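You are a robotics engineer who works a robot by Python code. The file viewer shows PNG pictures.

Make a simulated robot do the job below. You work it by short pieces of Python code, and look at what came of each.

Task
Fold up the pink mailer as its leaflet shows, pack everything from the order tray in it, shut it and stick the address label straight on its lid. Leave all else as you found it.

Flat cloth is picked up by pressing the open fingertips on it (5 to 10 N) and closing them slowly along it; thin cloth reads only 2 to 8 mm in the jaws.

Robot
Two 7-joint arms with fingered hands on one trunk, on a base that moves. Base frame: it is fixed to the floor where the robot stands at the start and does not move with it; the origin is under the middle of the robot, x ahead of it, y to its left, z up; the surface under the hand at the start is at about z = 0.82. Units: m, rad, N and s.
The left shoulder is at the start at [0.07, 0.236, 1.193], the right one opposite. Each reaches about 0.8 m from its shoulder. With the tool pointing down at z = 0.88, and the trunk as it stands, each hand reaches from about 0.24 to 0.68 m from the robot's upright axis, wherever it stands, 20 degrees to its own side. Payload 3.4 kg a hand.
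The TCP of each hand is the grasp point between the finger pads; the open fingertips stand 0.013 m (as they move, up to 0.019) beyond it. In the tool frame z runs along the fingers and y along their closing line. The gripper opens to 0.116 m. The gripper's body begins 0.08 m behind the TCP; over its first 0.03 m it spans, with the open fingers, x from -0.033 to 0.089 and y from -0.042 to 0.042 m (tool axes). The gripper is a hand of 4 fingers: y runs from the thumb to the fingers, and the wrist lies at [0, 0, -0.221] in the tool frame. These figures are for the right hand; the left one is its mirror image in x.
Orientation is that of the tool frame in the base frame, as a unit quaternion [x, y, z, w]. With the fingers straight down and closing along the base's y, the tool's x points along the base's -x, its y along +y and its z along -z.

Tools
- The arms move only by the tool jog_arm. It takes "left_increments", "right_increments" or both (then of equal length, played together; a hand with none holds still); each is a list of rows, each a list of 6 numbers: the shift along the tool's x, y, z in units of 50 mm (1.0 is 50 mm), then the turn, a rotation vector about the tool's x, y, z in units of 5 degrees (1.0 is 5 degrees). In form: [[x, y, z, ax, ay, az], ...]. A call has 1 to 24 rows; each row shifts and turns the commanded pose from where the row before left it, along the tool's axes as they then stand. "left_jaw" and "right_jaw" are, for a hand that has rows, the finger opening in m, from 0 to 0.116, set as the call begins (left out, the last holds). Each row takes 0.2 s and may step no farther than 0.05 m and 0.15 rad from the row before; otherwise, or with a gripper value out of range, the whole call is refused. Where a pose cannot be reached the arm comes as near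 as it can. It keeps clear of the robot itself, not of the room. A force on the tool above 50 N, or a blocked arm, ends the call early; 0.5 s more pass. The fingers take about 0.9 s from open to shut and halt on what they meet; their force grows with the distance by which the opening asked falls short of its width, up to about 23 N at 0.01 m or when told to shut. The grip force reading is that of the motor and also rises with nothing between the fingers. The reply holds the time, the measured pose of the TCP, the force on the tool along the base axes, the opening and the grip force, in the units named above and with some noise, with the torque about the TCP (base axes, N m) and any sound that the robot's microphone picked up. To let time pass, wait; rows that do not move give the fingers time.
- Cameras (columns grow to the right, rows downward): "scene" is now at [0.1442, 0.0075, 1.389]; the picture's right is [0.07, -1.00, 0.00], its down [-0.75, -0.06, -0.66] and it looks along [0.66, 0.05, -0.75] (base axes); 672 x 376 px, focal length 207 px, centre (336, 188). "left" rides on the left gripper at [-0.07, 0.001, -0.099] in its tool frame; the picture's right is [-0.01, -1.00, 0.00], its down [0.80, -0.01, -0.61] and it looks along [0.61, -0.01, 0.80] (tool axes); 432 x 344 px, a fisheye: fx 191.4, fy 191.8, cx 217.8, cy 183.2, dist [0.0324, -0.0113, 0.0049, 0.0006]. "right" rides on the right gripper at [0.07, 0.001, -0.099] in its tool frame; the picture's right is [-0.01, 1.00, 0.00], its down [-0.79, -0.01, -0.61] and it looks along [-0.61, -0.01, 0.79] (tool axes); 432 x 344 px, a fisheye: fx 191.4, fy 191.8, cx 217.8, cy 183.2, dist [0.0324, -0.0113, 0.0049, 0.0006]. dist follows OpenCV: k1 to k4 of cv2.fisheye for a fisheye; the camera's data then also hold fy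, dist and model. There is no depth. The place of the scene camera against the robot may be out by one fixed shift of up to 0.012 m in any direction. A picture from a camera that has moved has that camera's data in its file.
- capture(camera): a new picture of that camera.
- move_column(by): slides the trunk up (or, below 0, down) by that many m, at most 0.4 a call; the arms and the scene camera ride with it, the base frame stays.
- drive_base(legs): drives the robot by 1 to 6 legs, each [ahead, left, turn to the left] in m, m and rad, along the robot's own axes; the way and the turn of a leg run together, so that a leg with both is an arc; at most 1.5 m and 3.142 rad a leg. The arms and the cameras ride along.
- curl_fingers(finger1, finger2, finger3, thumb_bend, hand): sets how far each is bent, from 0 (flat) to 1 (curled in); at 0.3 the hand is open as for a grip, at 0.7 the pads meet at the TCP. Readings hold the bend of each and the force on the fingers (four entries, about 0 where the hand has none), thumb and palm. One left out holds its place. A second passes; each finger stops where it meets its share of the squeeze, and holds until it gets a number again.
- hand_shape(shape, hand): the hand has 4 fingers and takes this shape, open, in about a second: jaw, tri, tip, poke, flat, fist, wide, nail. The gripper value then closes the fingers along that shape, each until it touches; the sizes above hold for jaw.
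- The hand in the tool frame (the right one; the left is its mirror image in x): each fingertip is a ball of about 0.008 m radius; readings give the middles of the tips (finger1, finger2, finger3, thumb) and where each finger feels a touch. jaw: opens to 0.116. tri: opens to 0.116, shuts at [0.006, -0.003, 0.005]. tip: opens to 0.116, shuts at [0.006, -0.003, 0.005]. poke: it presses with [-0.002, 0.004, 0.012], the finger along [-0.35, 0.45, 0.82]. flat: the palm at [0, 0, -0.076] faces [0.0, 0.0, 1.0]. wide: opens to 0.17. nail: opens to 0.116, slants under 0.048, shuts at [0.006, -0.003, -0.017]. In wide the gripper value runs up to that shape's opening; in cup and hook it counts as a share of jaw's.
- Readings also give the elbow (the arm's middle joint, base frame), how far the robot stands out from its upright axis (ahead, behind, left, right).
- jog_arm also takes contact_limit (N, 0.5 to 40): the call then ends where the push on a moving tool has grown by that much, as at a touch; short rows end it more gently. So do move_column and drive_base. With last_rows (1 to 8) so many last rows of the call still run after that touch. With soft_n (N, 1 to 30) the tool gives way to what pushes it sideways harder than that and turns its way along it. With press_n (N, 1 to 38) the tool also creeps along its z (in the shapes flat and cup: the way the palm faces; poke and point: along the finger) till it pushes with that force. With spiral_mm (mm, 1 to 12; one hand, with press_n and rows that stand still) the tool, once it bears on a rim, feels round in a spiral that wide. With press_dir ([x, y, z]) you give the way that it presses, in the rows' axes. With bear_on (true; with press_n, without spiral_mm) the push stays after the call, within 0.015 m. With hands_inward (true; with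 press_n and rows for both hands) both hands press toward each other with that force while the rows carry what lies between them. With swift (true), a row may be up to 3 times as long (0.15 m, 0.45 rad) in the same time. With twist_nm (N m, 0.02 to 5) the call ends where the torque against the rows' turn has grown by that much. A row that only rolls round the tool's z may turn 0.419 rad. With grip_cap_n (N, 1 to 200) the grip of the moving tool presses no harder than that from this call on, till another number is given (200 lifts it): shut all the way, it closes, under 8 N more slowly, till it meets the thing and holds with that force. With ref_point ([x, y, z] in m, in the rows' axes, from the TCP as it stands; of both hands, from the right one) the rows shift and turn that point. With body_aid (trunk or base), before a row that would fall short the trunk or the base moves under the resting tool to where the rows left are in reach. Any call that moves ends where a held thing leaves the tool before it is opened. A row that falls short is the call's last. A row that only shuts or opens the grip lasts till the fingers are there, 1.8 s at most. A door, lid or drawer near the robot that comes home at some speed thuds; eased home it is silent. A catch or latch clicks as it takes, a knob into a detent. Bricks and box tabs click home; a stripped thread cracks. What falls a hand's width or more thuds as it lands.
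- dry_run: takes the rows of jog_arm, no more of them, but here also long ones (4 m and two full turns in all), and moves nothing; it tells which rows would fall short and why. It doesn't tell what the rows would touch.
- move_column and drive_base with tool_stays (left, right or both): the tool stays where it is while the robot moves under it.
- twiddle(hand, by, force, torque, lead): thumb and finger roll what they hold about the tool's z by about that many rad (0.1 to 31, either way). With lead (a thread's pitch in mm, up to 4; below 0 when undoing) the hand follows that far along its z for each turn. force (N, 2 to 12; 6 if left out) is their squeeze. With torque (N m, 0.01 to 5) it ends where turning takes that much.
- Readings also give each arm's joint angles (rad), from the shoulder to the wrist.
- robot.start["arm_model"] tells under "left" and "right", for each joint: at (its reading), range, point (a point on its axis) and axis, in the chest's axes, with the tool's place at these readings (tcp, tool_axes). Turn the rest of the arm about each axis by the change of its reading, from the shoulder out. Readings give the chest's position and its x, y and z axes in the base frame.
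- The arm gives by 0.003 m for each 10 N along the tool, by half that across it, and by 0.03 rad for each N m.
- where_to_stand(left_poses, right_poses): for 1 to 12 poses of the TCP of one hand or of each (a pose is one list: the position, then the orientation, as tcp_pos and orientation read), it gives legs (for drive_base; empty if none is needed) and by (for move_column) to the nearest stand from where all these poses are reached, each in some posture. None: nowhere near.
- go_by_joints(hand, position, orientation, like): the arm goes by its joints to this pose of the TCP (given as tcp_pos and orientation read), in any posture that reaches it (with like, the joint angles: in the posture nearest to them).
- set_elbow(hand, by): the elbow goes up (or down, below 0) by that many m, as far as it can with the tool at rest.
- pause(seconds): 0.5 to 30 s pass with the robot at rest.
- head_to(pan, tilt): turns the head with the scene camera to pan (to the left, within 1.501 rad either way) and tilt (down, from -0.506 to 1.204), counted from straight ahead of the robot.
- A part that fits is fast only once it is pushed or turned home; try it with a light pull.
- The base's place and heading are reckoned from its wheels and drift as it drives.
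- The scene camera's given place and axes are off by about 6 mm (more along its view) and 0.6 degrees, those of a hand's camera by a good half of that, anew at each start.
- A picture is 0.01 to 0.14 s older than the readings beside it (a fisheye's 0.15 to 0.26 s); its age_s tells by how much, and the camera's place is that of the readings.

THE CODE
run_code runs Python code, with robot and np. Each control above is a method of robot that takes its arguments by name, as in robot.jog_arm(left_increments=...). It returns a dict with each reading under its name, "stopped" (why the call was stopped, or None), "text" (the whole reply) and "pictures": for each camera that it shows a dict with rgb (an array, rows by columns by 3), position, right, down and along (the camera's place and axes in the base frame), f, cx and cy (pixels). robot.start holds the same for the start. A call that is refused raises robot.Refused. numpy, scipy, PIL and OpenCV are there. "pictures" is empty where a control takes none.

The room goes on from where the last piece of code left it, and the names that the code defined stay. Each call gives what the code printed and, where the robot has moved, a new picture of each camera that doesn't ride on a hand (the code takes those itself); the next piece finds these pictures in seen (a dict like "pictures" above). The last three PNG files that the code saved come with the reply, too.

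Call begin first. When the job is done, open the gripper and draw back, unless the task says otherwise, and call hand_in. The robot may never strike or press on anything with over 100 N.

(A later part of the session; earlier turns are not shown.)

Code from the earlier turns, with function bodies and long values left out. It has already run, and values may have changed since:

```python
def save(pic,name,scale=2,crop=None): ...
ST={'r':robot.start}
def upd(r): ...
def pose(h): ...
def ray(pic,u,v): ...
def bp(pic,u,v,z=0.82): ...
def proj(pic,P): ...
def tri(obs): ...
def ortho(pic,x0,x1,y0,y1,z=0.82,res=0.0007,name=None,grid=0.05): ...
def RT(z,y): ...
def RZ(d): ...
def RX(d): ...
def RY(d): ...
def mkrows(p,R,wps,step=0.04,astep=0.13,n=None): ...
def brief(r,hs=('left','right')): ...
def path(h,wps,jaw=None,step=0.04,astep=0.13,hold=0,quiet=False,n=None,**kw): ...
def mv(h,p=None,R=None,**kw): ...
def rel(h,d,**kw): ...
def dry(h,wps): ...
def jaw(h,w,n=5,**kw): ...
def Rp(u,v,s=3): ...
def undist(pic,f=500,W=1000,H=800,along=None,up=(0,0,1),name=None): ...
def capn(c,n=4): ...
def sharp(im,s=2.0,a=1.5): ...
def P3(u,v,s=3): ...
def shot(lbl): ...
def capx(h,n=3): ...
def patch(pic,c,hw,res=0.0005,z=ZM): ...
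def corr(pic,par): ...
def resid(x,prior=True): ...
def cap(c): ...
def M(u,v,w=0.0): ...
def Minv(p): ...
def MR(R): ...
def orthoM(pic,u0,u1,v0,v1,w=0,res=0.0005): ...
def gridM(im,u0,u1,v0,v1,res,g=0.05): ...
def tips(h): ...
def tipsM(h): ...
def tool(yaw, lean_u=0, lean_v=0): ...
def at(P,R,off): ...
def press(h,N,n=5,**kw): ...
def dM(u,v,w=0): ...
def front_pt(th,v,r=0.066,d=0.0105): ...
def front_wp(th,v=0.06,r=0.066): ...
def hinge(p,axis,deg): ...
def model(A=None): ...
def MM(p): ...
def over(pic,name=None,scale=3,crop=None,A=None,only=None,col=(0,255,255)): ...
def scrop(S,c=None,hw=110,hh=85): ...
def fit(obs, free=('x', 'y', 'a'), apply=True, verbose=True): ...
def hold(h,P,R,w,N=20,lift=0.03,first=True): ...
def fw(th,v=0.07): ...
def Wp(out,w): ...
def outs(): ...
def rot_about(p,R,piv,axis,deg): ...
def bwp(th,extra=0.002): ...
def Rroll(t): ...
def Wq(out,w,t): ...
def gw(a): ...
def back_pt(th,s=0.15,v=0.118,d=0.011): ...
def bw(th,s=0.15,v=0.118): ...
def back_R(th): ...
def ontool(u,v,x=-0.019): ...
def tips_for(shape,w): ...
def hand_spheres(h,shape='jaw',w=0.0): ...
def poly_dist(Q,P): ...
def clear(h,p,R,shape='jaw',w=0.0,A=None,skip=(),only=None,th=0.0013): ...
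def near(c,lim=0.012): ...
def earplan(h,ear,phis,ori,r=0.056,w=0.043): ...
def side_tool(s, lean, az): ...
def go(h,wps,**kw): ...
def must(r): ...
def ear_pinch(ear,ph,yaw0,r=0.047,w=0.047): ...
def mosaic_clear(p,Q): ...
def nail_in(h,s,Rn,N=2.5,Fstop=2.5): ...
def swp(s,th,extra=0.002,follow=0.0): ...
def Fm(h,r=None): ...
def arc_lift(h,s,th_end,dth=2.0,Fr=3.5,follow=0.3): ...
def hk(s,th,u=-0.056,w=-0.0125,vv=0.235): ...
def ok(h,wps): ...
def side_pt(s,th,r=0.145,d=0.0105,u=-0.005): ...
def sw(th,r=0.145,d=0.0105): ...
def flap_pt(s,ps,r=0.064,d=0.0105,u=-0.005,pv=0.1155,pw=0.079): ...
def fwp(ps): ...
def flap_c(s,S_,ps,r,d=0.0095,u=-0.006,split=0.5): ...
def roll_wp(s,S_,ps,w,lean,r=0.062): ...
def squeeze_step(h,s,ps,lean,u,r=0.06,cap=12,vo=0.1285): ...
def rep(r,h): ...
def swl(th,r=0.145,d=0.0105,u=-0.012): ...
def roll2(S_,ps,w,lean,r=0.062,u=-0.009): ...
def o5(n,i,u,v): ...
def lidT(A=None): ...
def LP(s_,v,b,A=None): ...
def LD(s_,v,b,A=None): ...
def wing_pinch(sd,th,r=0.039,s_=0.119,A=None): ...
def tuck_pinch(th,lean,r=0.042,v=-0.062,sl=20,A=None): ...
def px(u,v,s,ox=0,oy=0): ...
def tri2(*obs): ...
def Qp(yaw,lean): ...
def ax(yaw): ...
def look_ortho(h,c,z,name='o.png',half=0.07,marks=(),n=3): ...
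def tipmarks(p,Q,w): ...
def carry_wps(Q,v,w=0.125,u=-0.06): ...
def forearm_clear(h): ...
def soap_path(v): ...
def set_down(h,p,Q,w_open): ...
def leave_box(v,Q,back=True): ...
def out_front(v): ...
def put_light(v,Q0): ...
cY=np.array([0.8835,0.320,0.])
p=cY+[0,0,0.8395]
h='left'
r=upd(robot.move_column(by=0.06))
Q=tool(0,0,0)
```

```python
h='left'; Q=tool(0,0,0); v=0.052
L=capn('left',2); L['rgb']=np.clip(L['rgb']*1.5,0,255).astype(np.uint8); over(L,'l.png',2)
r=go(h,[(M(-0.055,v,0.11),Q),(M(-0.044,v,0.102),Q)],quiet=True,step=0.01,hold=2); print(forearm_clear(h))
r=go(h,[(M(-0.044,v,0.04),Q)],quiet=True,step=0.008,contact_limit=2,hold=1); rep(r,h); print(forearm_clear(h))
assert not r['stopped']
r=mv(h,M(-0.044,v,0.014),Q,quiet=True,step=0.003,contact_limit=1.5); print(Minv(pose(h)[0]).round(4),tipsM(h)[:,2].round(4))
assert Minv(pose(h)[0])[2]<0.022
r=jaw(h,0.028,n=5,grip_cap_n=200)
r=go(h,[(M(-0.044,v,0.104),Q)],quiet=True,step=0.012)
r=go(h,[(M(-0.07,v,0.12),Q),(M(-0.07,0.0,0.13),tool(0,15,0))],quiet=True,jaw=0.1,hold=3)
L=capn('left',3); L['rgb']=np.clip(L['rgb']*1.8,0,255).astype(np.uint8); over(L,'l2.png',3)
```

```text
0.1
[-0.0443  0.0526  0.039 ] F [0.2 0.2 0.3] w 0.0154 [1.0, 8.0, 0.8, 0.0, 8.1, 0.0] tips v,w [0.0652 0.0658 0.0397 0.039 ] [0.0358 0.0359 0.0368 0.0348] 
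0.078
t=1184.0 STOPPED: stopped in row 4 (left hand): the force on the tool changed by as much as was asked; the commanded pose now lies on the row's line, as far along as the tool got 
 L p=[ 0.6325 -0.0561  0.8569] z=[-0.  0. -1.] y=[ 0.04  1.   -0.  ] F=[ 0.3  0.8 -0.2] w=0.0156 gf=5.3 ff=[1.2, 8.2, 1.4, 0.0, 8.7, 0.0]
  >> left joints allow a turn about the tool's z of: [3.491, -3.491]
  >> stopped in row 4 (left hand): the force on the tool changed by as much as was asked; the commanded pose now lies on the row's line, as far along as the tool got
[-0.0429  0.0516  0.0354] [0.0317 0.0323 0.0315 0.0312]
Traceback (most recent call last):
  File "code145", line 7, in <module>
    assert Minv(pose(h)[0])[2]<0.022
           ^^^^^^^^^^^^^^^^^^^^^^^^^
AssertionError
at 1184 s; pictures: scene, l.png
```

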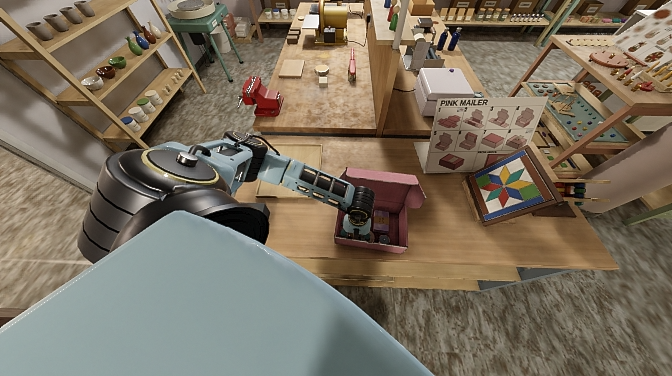

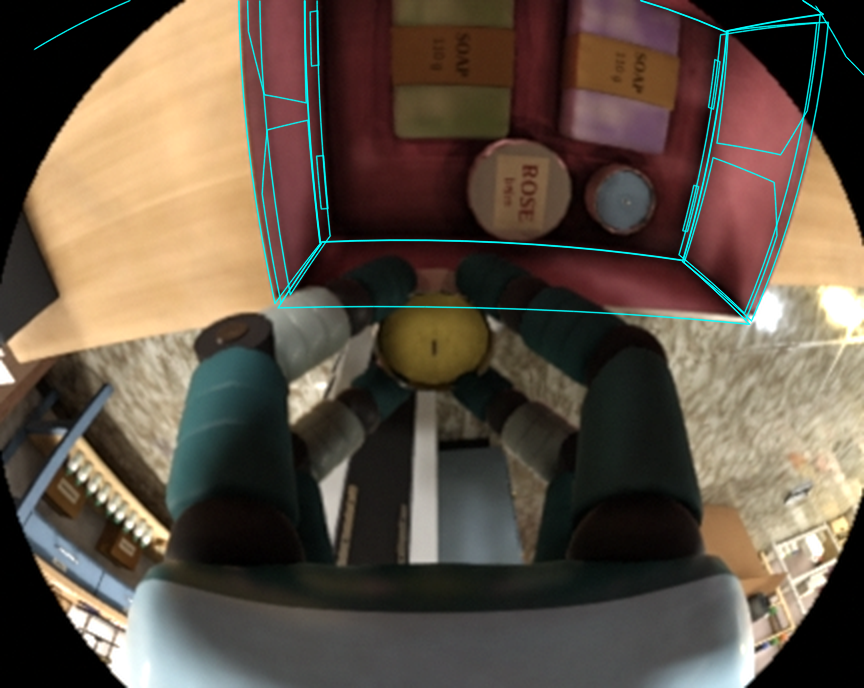

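```python
print(ST['r']['left_touch'],tipsM(h).round(4))
L=capn('left',2); L['rgb']=np.clip(L['rgb']*1.8,0,255).astype(np.uint8); over(L,'l.png',2)
r=mv(h,M(-0.0462,v,0.037),Q,quiet=True,hold=2); rep(r,h)
r=mv(h,M(-0.0462,v,0.014),Q,quiet=True,step=0.003,contact_limit=2); print(Minv(pose(h)[0]).round(4),tipsM(h)[:,2].round(4))
L=capn('left',2); L['rgb']=np.clip(L['rgb']*1.8,0,255).astype(np.uint8); over(L,'l2.png',2)
```

```text
[[-0.0146, 0.0103, 0.0031], [0.0139, 0.011, 0.0033], [0.014, -0.0112, 0.0037], [-0.0149, -0.0099, 0.0039]] [[-0.0242  0.0647  0.0317]
 [-0.0613  0.0647  0.0323]
 [-0.0616  0.0378  0.0315]
 [-0.0229  0.038   0.0312]]
[-0.0467  0.0502  0.0362] F [ 1.2 -0.3  0.4] w 0.0154 [1.3, 8.2, 1.6, 0.0, 8.6, 0.1] tips v,w [0.0627 0.0634 0.0373 0.0366] [0.0328 0.0332 0.0337 0.0319] 
t=1186.5 STOPPED: stopped in row 3 (left hand): the force on the tool changed by as much as was asked; the commanded pose now lies on the row's line, as far along as the tool got 
 L p=[ 0.6296 -0.0547  0.8551] z=[-0.  0. -1.] y=[0.04 1.   0.  ] F=[ 0.  -0.4 -0.2] w=0.0157 gf=5.1 ff=[1.3, 8.5, 1.8, 0.0, 8.7, 0.0]
  >> left joints allow a turn about the tool's z of: [3.491, -3.491]
  >> stopped in row 3 (left hand): the force on the tool changed by as much as was asked; the commanded pose now lies on the row's line, as far along as the tool got
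[-0.0459  0.0529  0.0336] [0.0302 0.0306 0.0311 0.0293]
at 1186 s; pictures: scene, l.png, l2.png
```

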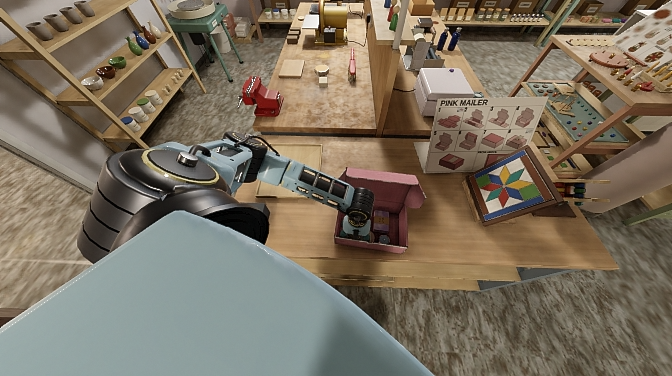

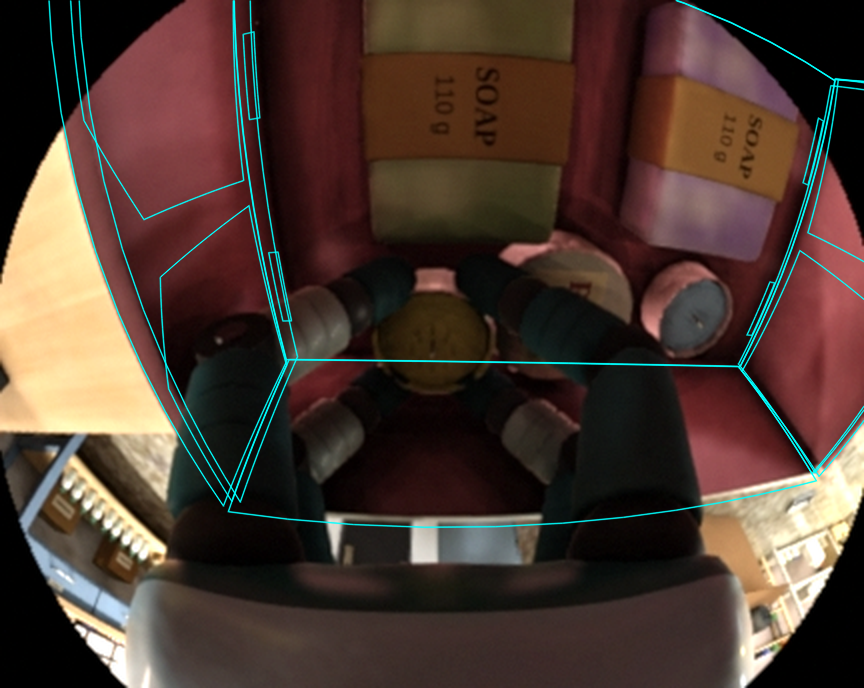

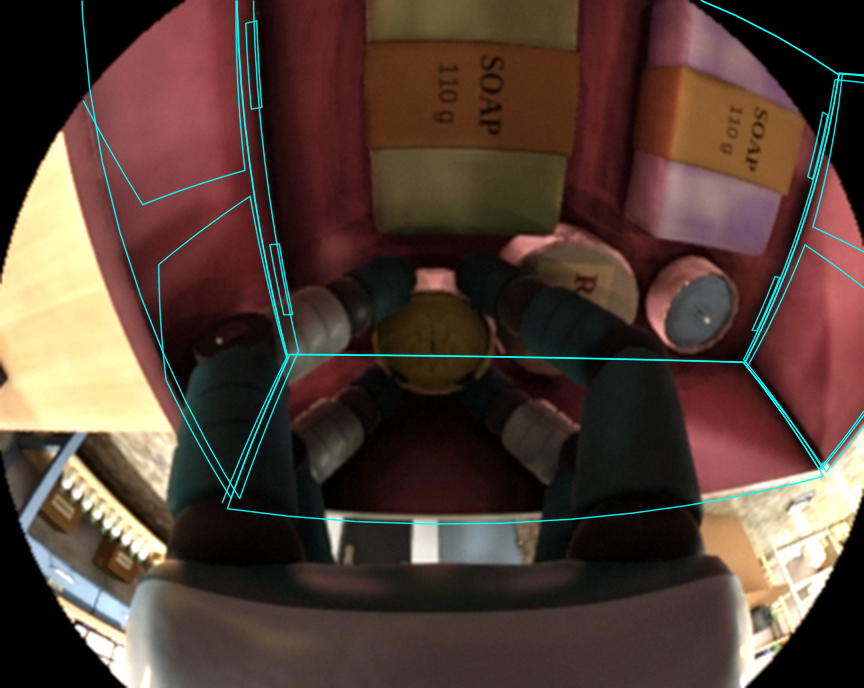

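```python
r=mv(h,M(-0.050,0.052,0.075),Q,quiet=True,step=0.01,contact_limit=3); 
r=mv(h,M(-0.050,0.052,0.075),Q,quiet=True,hold=2); rep(r,h)
L=capn('left',3); L['rgb']=np.clip(L['rgb']*2.0,0,255).astype(np.uint8)
over(L,'l2.png',2)
c=M(0,0,0); ortho(L,c[0]-0.09,c[0]+0.09,c[1]-0.13,c[1]+0.13,z=0.8215+0.022,res=0.00025,grid=0.02,name='o.png'); print(c)
```

```text
[-0.0507  0.0514  0.0765] F [ 0.1  0.3 -0.7] w 0.0147 [1.6, 8.2, 2.0, 0.0, 8.2, 0.0] tips v,w [0.0648 0.0645 0.0382 0.0378] [0.072  0.0734 0.0721 0.0723] 
[ 0.6735 -0.1092  0.8215]
at 1190 s; pictures: scene, l2.png, o.png
```

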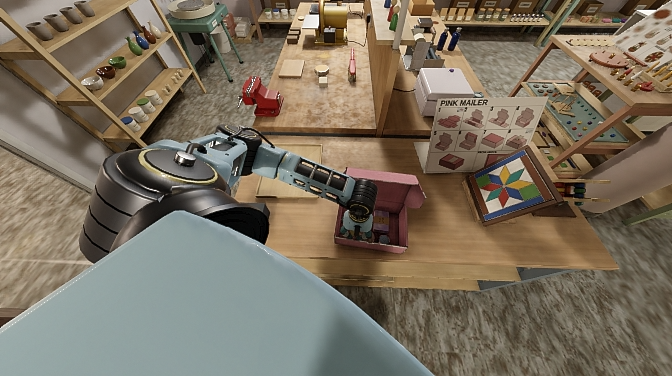

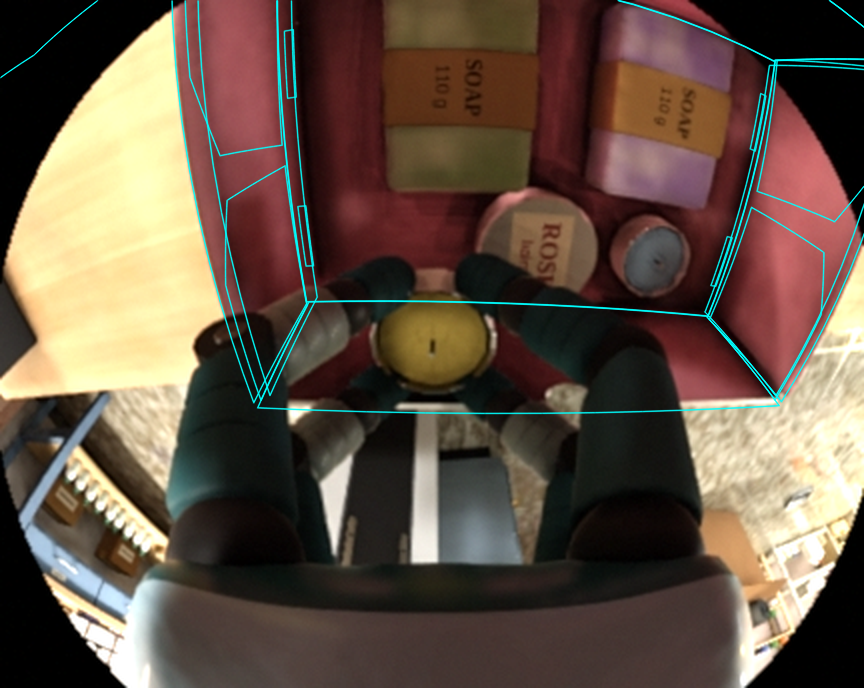

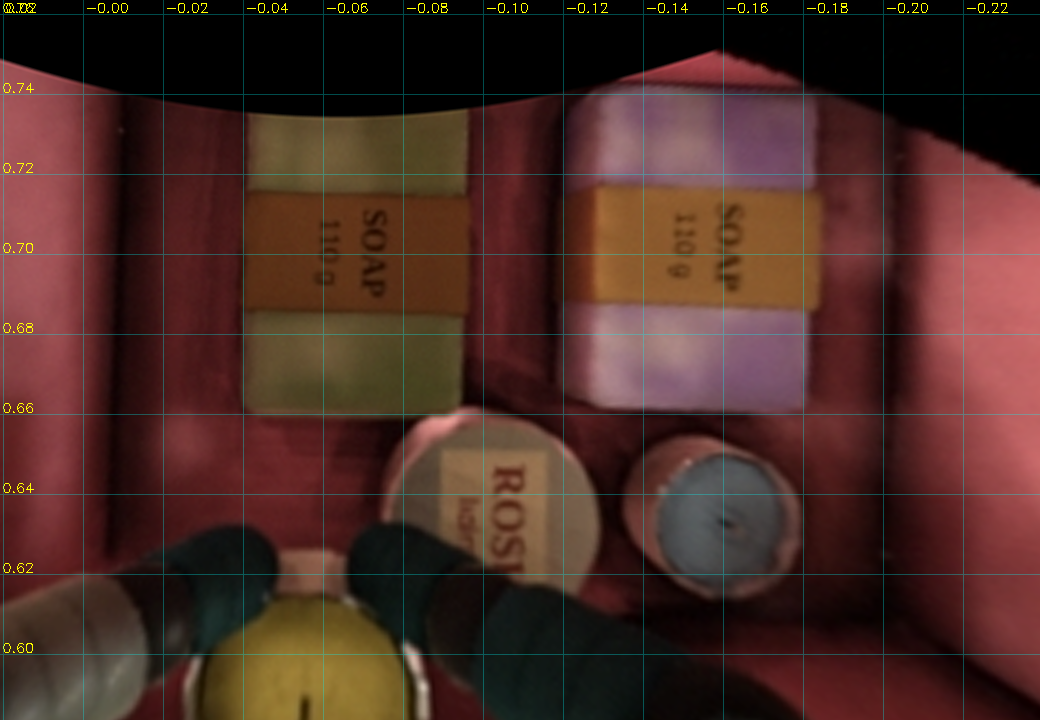

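```python
v=0.0572
r=mv(h,M(-0.044,v,0.05),Q,quiet=True,step=0.008,hold=2); rep(r,h)
r=mv(h,M(-0.044,v,0.014),Q,quiet=True,step=0.003,contact_limit=2); print(Minv(pose(h)[0]).round(4),tipsM(h)[:,2].round(4))
assert Minv(pose(h)[0])[2]<0.022
r=jaw(h,0.025,n=5,grip_cap_n=200)
r=go(h,[(M(-0.044,v-0.001,0.045),Q),(M(-0.044,v-0.005,0.104),Q)],quiet=True,step=0.010); rep(r,h)
r=go(h,[(M(-0.07,v,0.12),Q),(M(-0.07,0.0,0.13),tool(0,15,0))],quiet=True,hold=1)
r=jaw(h,0.11,n=5)
L=capn('left',3); L['rgb']=np.clip(L['rgb']*1.8,0,255).astype(np.uint8); over(L,'l2.png',3)
```

```text
[-0.045   0.057   0.0493] F [0.5 0.9 0.2] w 0.015 [1.7, 8.0, 2.0, 0.0, 8.4, 0.0] tips v,w [0.0704 0.0702 0.0436 0.0434] [0.0447 0.0462 0.0462 0.0451] 
t=1195.0 STOPPED: stopped in row 12 (left hand): the force on the tool changed by as much as was asked; the commanded pose now lies on the row's line, as far along as the tool got 
 L p=[ 0.6335 -0.0518  0.8355] z=[-0.  0. -1.] y=[ 0.03  1.   -0.  ] F=[0.5 0.4 1.6] w=0.0159 gf=5.1 ff=[1.7, 8.5, 1.9, 0.0, 9.3, 0.0]
  >> left joints allow a turn about the tool's z of: [3.491, -3.491]
  >> stopped in row 12 (left hand): the force on the tool changed by as much as was asked; the commanded pose now lies on the row's line, as far along as the tool got
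[-0.0421  0.0559  0.014 ] [0.0115 0.011  0.0109 0.0097]
t=1196.8 
 L p=[ 0.6337 -0.052   0.8353] z=[-0. -0. -1.] y=[ 0.03  1.   -0.  ] F=[ 0.  -2.  -0.1] w=0.0244 gf=0.1 ff=[0.0, 1.6, 0.0, 0.0, 0.7, 0.0]
  >> left joints allow a turn about the tool's z of: [3.491, -3.491]
[-0.047   0.054   0.1049] F [-0.3 -0.6  0. ] w 0.0244 [0.2, 0.0, 0.2, 0.1, 0.0, 0.0] tips v,w [0.0715 0.0732 0.0373 0.0347] [0.1017 0.1012 0.1021 0.1013] 
t=1202.6 
 L p=[ 0.6032 -0.1082  0.9536] z=[ 0.25 -0.01 -0.97] y=[0.03 1.   0.  ] F=[ 0.5 -0.1  0. ] w=0.1107 gf=0.0 ff=[0.0, 0.0, 0.1, 0.0, 0.0, 0.0]
  >> left joints allow a turn about the tool's z of: [4.014, -2.967]
at 1203 s; pictures: scene, l2.png
```

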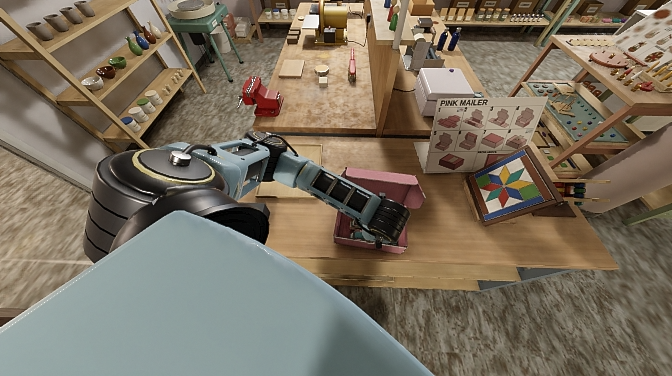

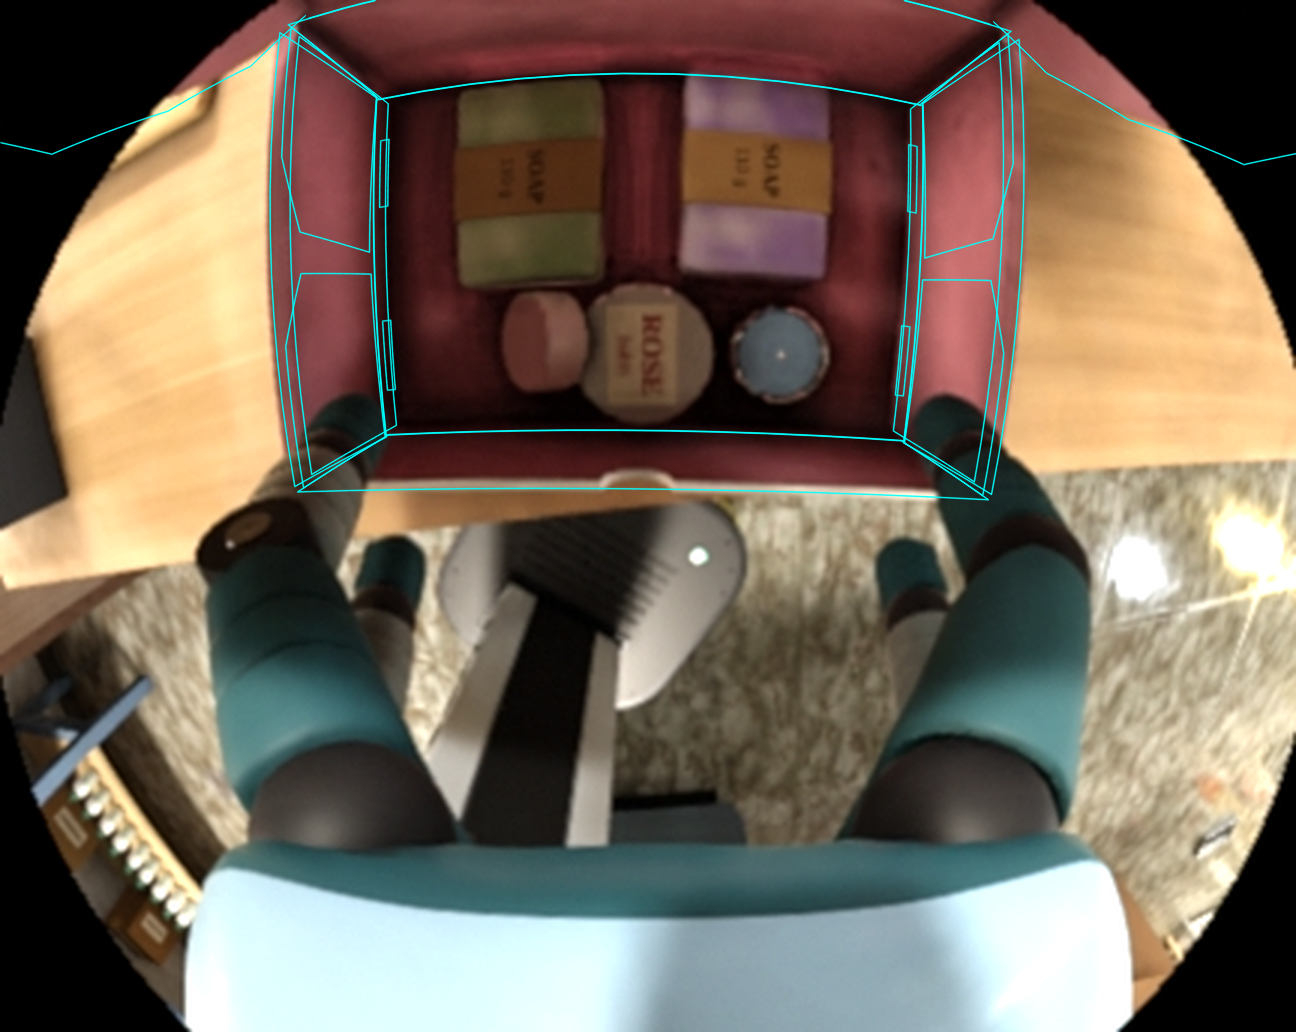

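```python
h='left'
r=go(h,[(M(-0.075,0.075,0.11),tool(0,12,-8))],quiet=True,hold=3); La=capn('left',4)
r=go(h,[(M(-0.075,0.0,0.11),tool(0,12,5))],quiet=True,hold=3); Lb=capn('left',4)
for pic,nm in ((La,'a.png'),(Lb,'b.png')):
    c=proj(pic,M(-0.038,0.04,0.02)[None])[0]; ox,oy=int(c[0])-45,int(c[1])-45; print(nm,ox,oy,Minv(pic['position']).round(3))
    save(np.clip(pic['rgb']*2.4,0,255),nm,10,(ox,oy,ox+90,oy+90))
```

```text
a.png 192 61 [-0.028  0.089  0.217]
b.png 140 59 [-0.031 -0.01   0.22 ]
at 1205 s; pictures: scene, a.png, b.png
```

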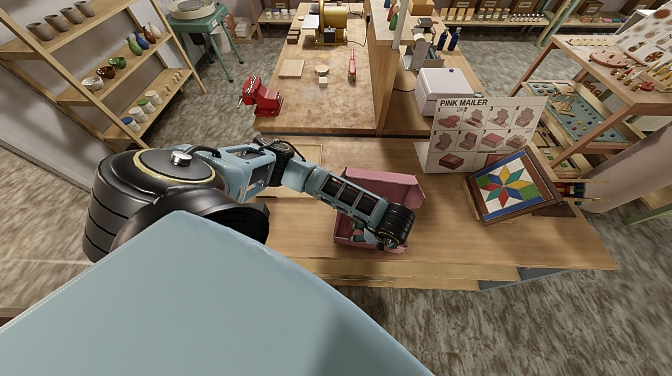

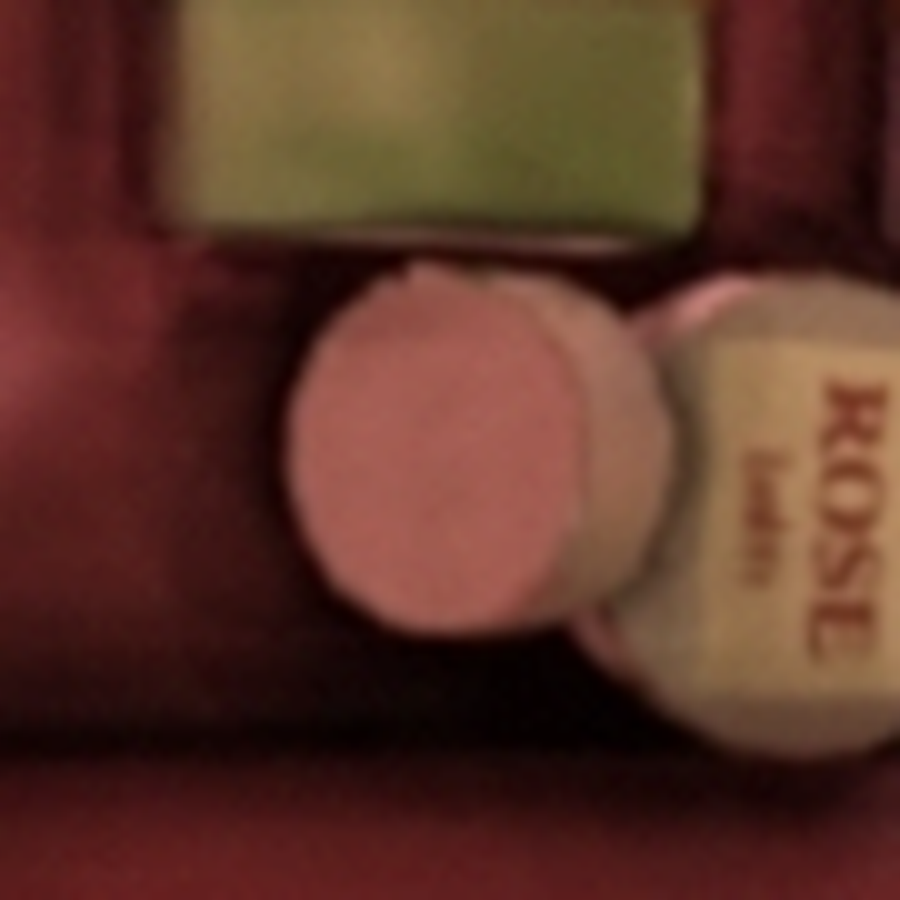

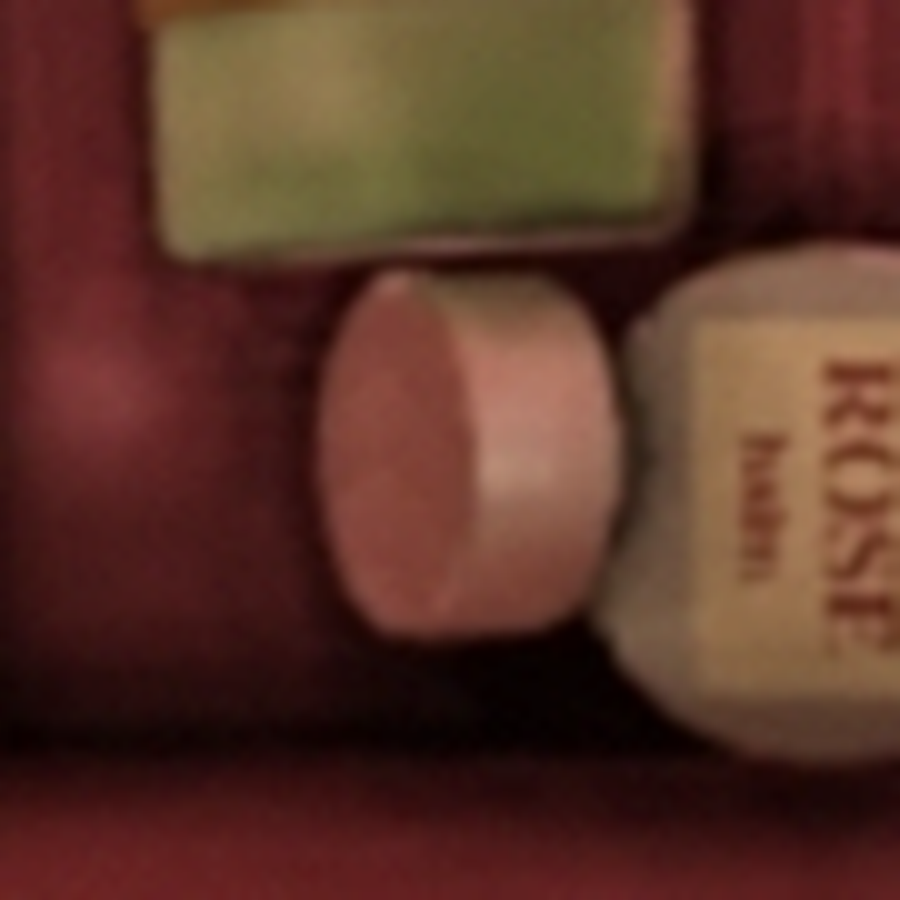

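```python
for nm,a,b in (('bottom face low',(288,450),(320,460)),('bottom face high',(582,432),(477,460)),('wax rim high',(675,430),(622,455)),('face far',(425,264),(400,272)),('face near',(450,637),(420,640)),('tin label corner',(708,345),(693,318))):
    p,e=tri2((La,px(*a,10,192,61)),(Lb,px(*b,10,140,59))); print(nm,Minv(p).round(4),round(e,4))
```

```text
bottom face low [-0.0378  0.057   0.0163] 0.0004
bottom face high [-0.0358  0.0334  0.0414] 0.0019
wax rim high [-0.0356  0.0212  0.0331] 0.0022
face far [-0.0184  0.0451  0.0251] 0.0004
face near [-0.0558  0.0426  0.0301] 0.0006
tin label corner [-0.0244  0.0153  0.0255] 0.0001
at 1205 s; pictures: none, as the robot has not moved
```

```python
h='left'
r=go(h,[(M(-0.07,0.01,0.125),tool(0,0,0))],quiet=True,hold=1)
r=upd(robot.hand_shape(shape='poke',hand='left')); print(r['left_fingertips'],r['left_bend'])
L=capn('left',2); save(np.clip(L['rgb']*1.5,0,255),'l.png',2)
```

```text
[[-0.0193, 0.0111, -0.0179], [0.0191, 0.0126, -0.0178], [0.0194, -0.0121, -0.019], [-0.0012, 0.0027, 0.0054]] [0.74, 0.73, 0.73, 0.25]
at 1208 s; pictures: scene, l.png
```

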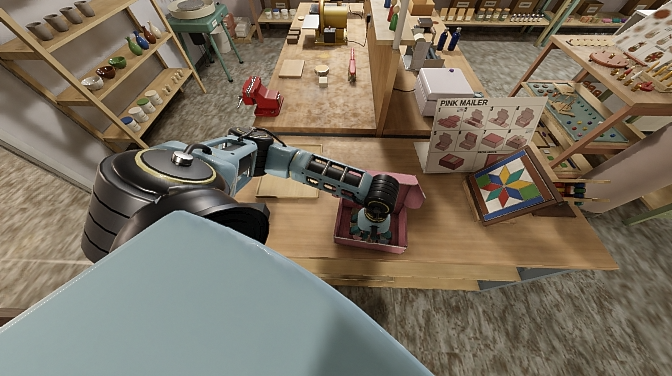

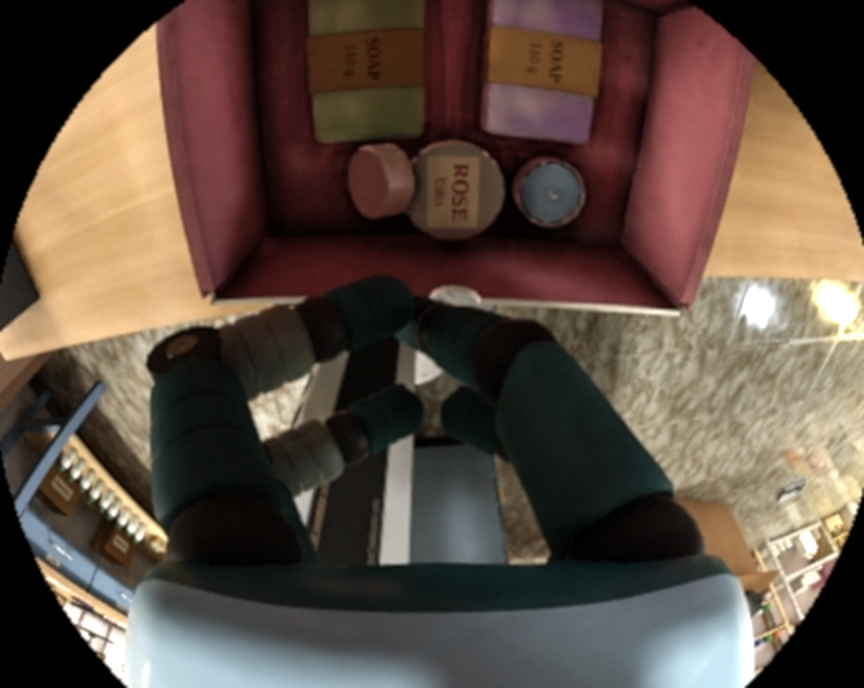

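```python
h='left'; Qk=tool(0,0,10); off=np.array([-0.0012,0.0027,0.0054])
def pk(v,w,u=-0.0365): return (at(M(u,v,w),Qk,off),Qk)
def snap(nm,c=(-0.038,0.05,0.02)):
    pic=capn('left',3); cc=proj(pic,M(*c)[None])[0]; ox,oy=int(cc[0])-90,max(0,int(cc[1])-70)
    save(np.clip(pic['rgb']*2.2,0,255),nm,5,(ox,oy,ox+180,oy+140)); return pic
r=go(h,[pk(0.006,0.11,-0.05),pk(0.006,0.10),pk(0.006,0.05)],quiet=True,step=0.012,hold=1); print(forearm_clear(h))
r=go(h,[pk(0.006,0.0345)],quiet=True,step=0.003,contact_limit=2,hold=2); print(tipsM(h)[3].round(4),Fm(h).round(1),r['stopped'])
snap('a.png')
r=go(h,[pk(0.014,0.0345),pk(0.022,0.0355),pk(0.031,0.0375),pk(0.039,0.038)],quiet=True,step=0.0025,hold=2,contact_limit=4); print(tipsM(h)[3].round(4),Fm(h).round(1),r['stopped'])
snap('b.png');
```

```text
0.075
[-0.0371  0.004   0.0339] [ 0.  -0.5 -0.2] None
[-0.036   0.0365  0.0349] [-0.3 -0.1  0.3] None
at 1216 s; pictures: scene, a.png, b.png
```

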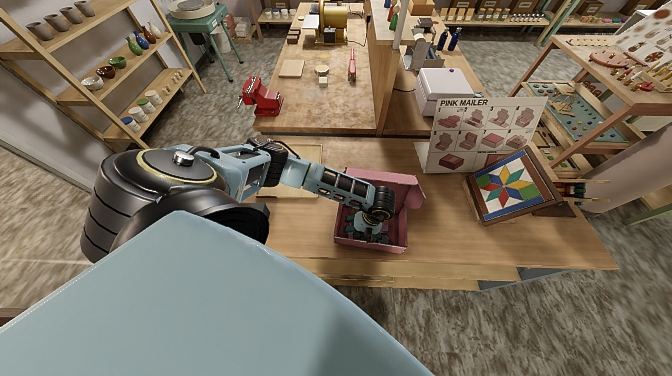

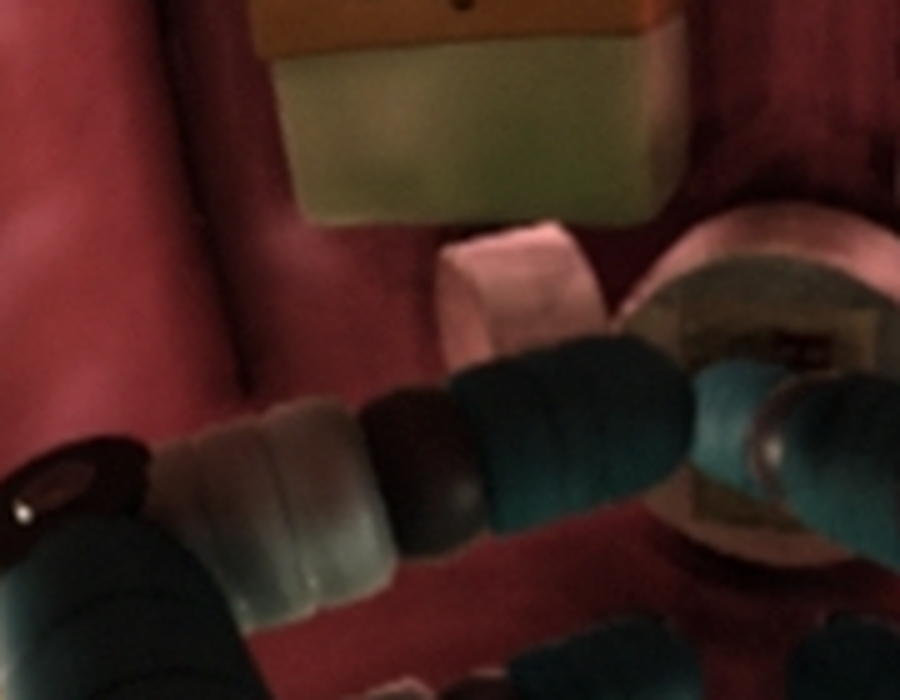

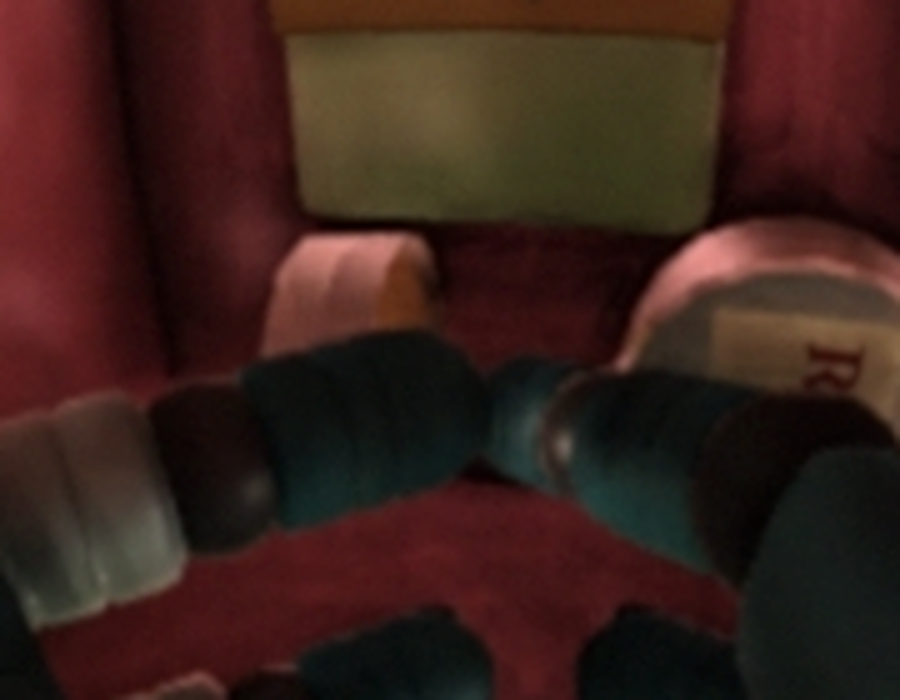

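```python
r=go(h,[pk(0.046,0.0395),pk(0.054,0.040),pk(0.061,0.040)],quiet=True,step=0.002,hold=3,contact_limit=4); print(tipsM(h)[3].round(4),Fm(h).round(1),r['stopped'])
snap('a.png',(-0.038,0.07,0.02))
r=go(h,[pk(0.035,0.048),pk(0.03,0.10),pk(0.03,0.115,-0.07)],quiet=True,step=0.012,hold=3)
L=capn('left',3); L['rgb']=np.clip(L['rgb']*1.8,0,255).astype(np.uint8); over(L,'l2.png',3)
```

```text
[-0.0361  0.0563  0.0407] [-0.4  0.5 -0.9] None
at 1223 s; pictures: scene, a.png, l2.png
```

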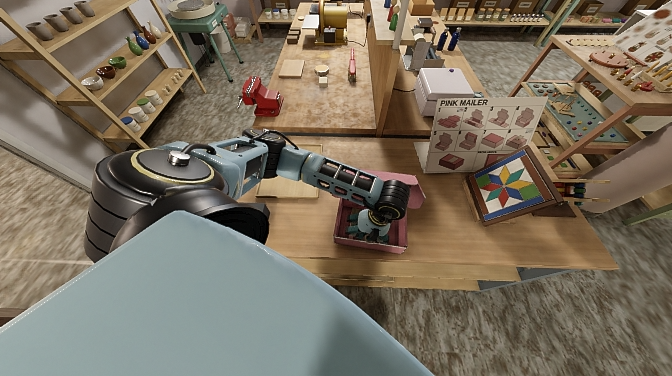

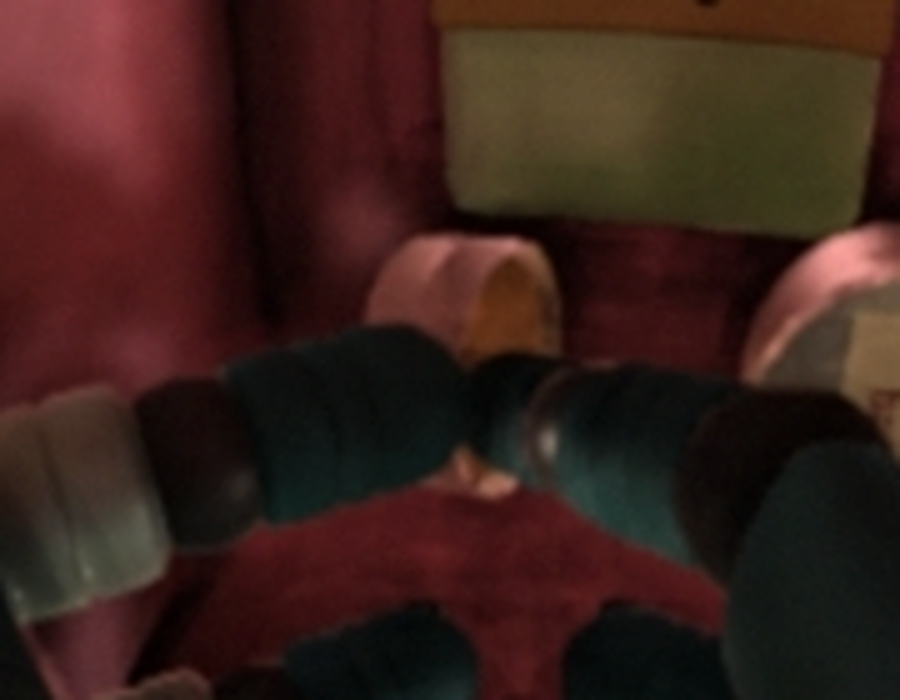

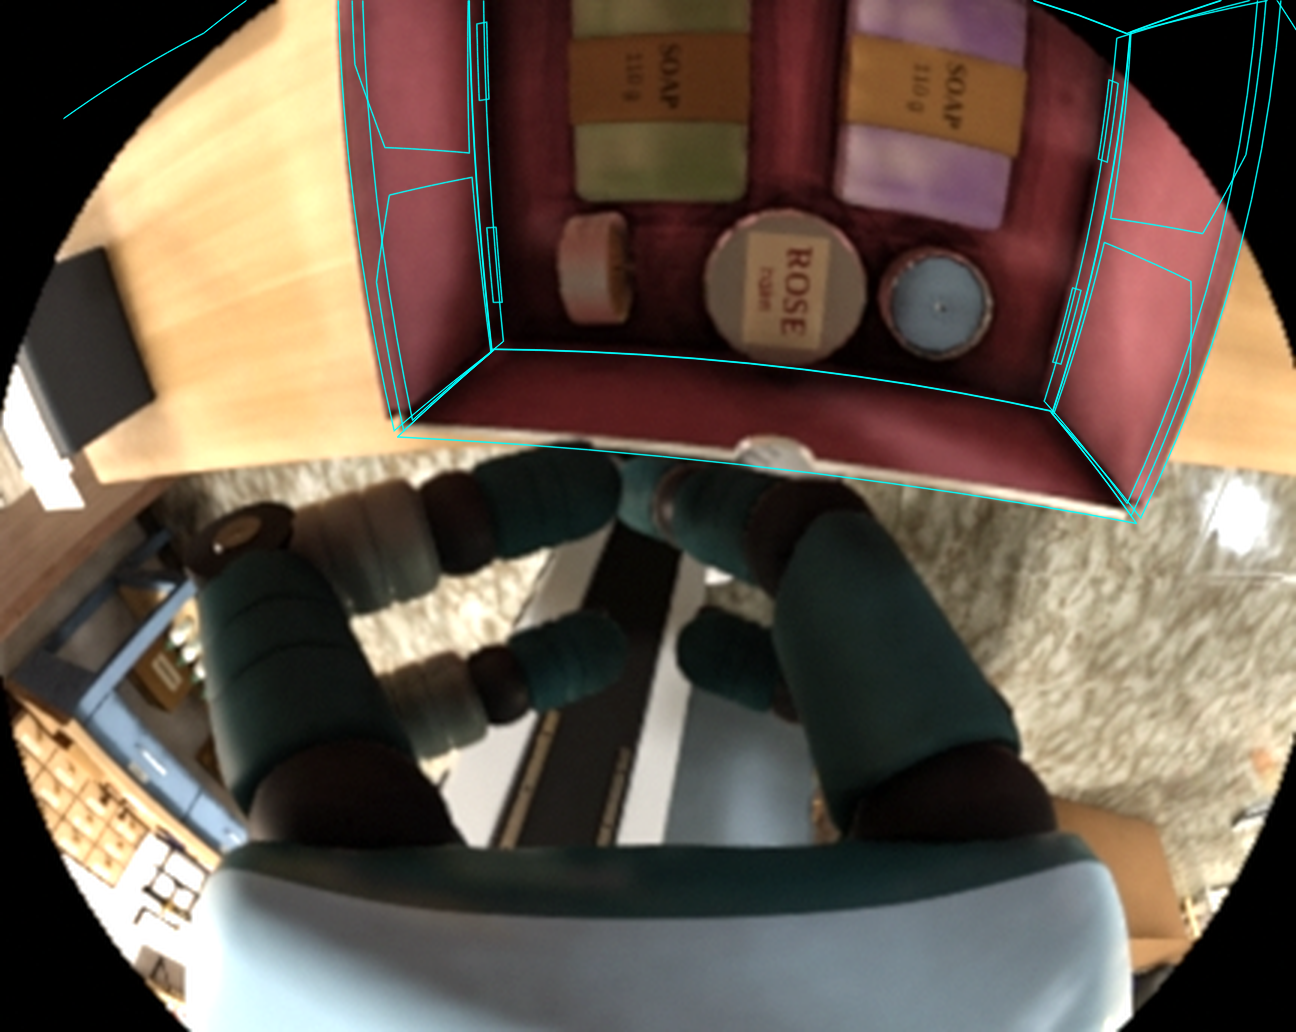

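```python
La=capn('left',4)
r=go(h,[(M(-0.07,0.085,0.115),tool(0,5,-5))],quiet=True,hold=1)
r=upd(robot.hand_shape(shape='tip',hand='left')); r=jaw(h,0.03,n=6); print(r['left_fingertips'],r['left_bend'])
Lb=capn('left',4); OF={}
for pic,nm in ((La,'a.png'),(Lb,'b.png')):
    c=proj(pic,M(-0.038,0.06,0.02)[None])[0]; ox,oy=int(c[0])-45,int(c[1])-45; OF[nm]=(ox,oy); print(nm,ox,oy,Minv(pic['position']).round(3))
    save(np.clip(pic['rgb']*2.4,0,255),nm,10,(ox,oy,ox+90,oy+90))
save(np.clip(Lb['rgb']*1.5,0,255),'l.png',2)
```

```text
t=1227.7 
 L p=[ 0.6062 -0.022   0.9356] z=[ 0.08 -0.09 -0.99] y=[ 0.03  1.   -0.09] F=[-0.1 -0.5 -0.2] w=0.0283 gf=0.0 ff=[0.0, 0.1, 0.1, 0.1, 0.0, 0.0]
  >> left joints allow a turn about the tool's z of: [3.665, -3.316]
[[-0.0187, 0.0233, 0.0061], [0.0189, 0.0211, 0.0055], [0.0189, -0.0229, 0.0047], [-0.0189, -0.0229, 0.0049]] [0.6, 0.6, 0.6, 0.6]
a.png 158 42 [-0.004  0.01   0.216]
b.png 187 51 [-0.013  0.094  0.218]
at 1228 s; pictures: scene, a.png, b.png, l.png
```

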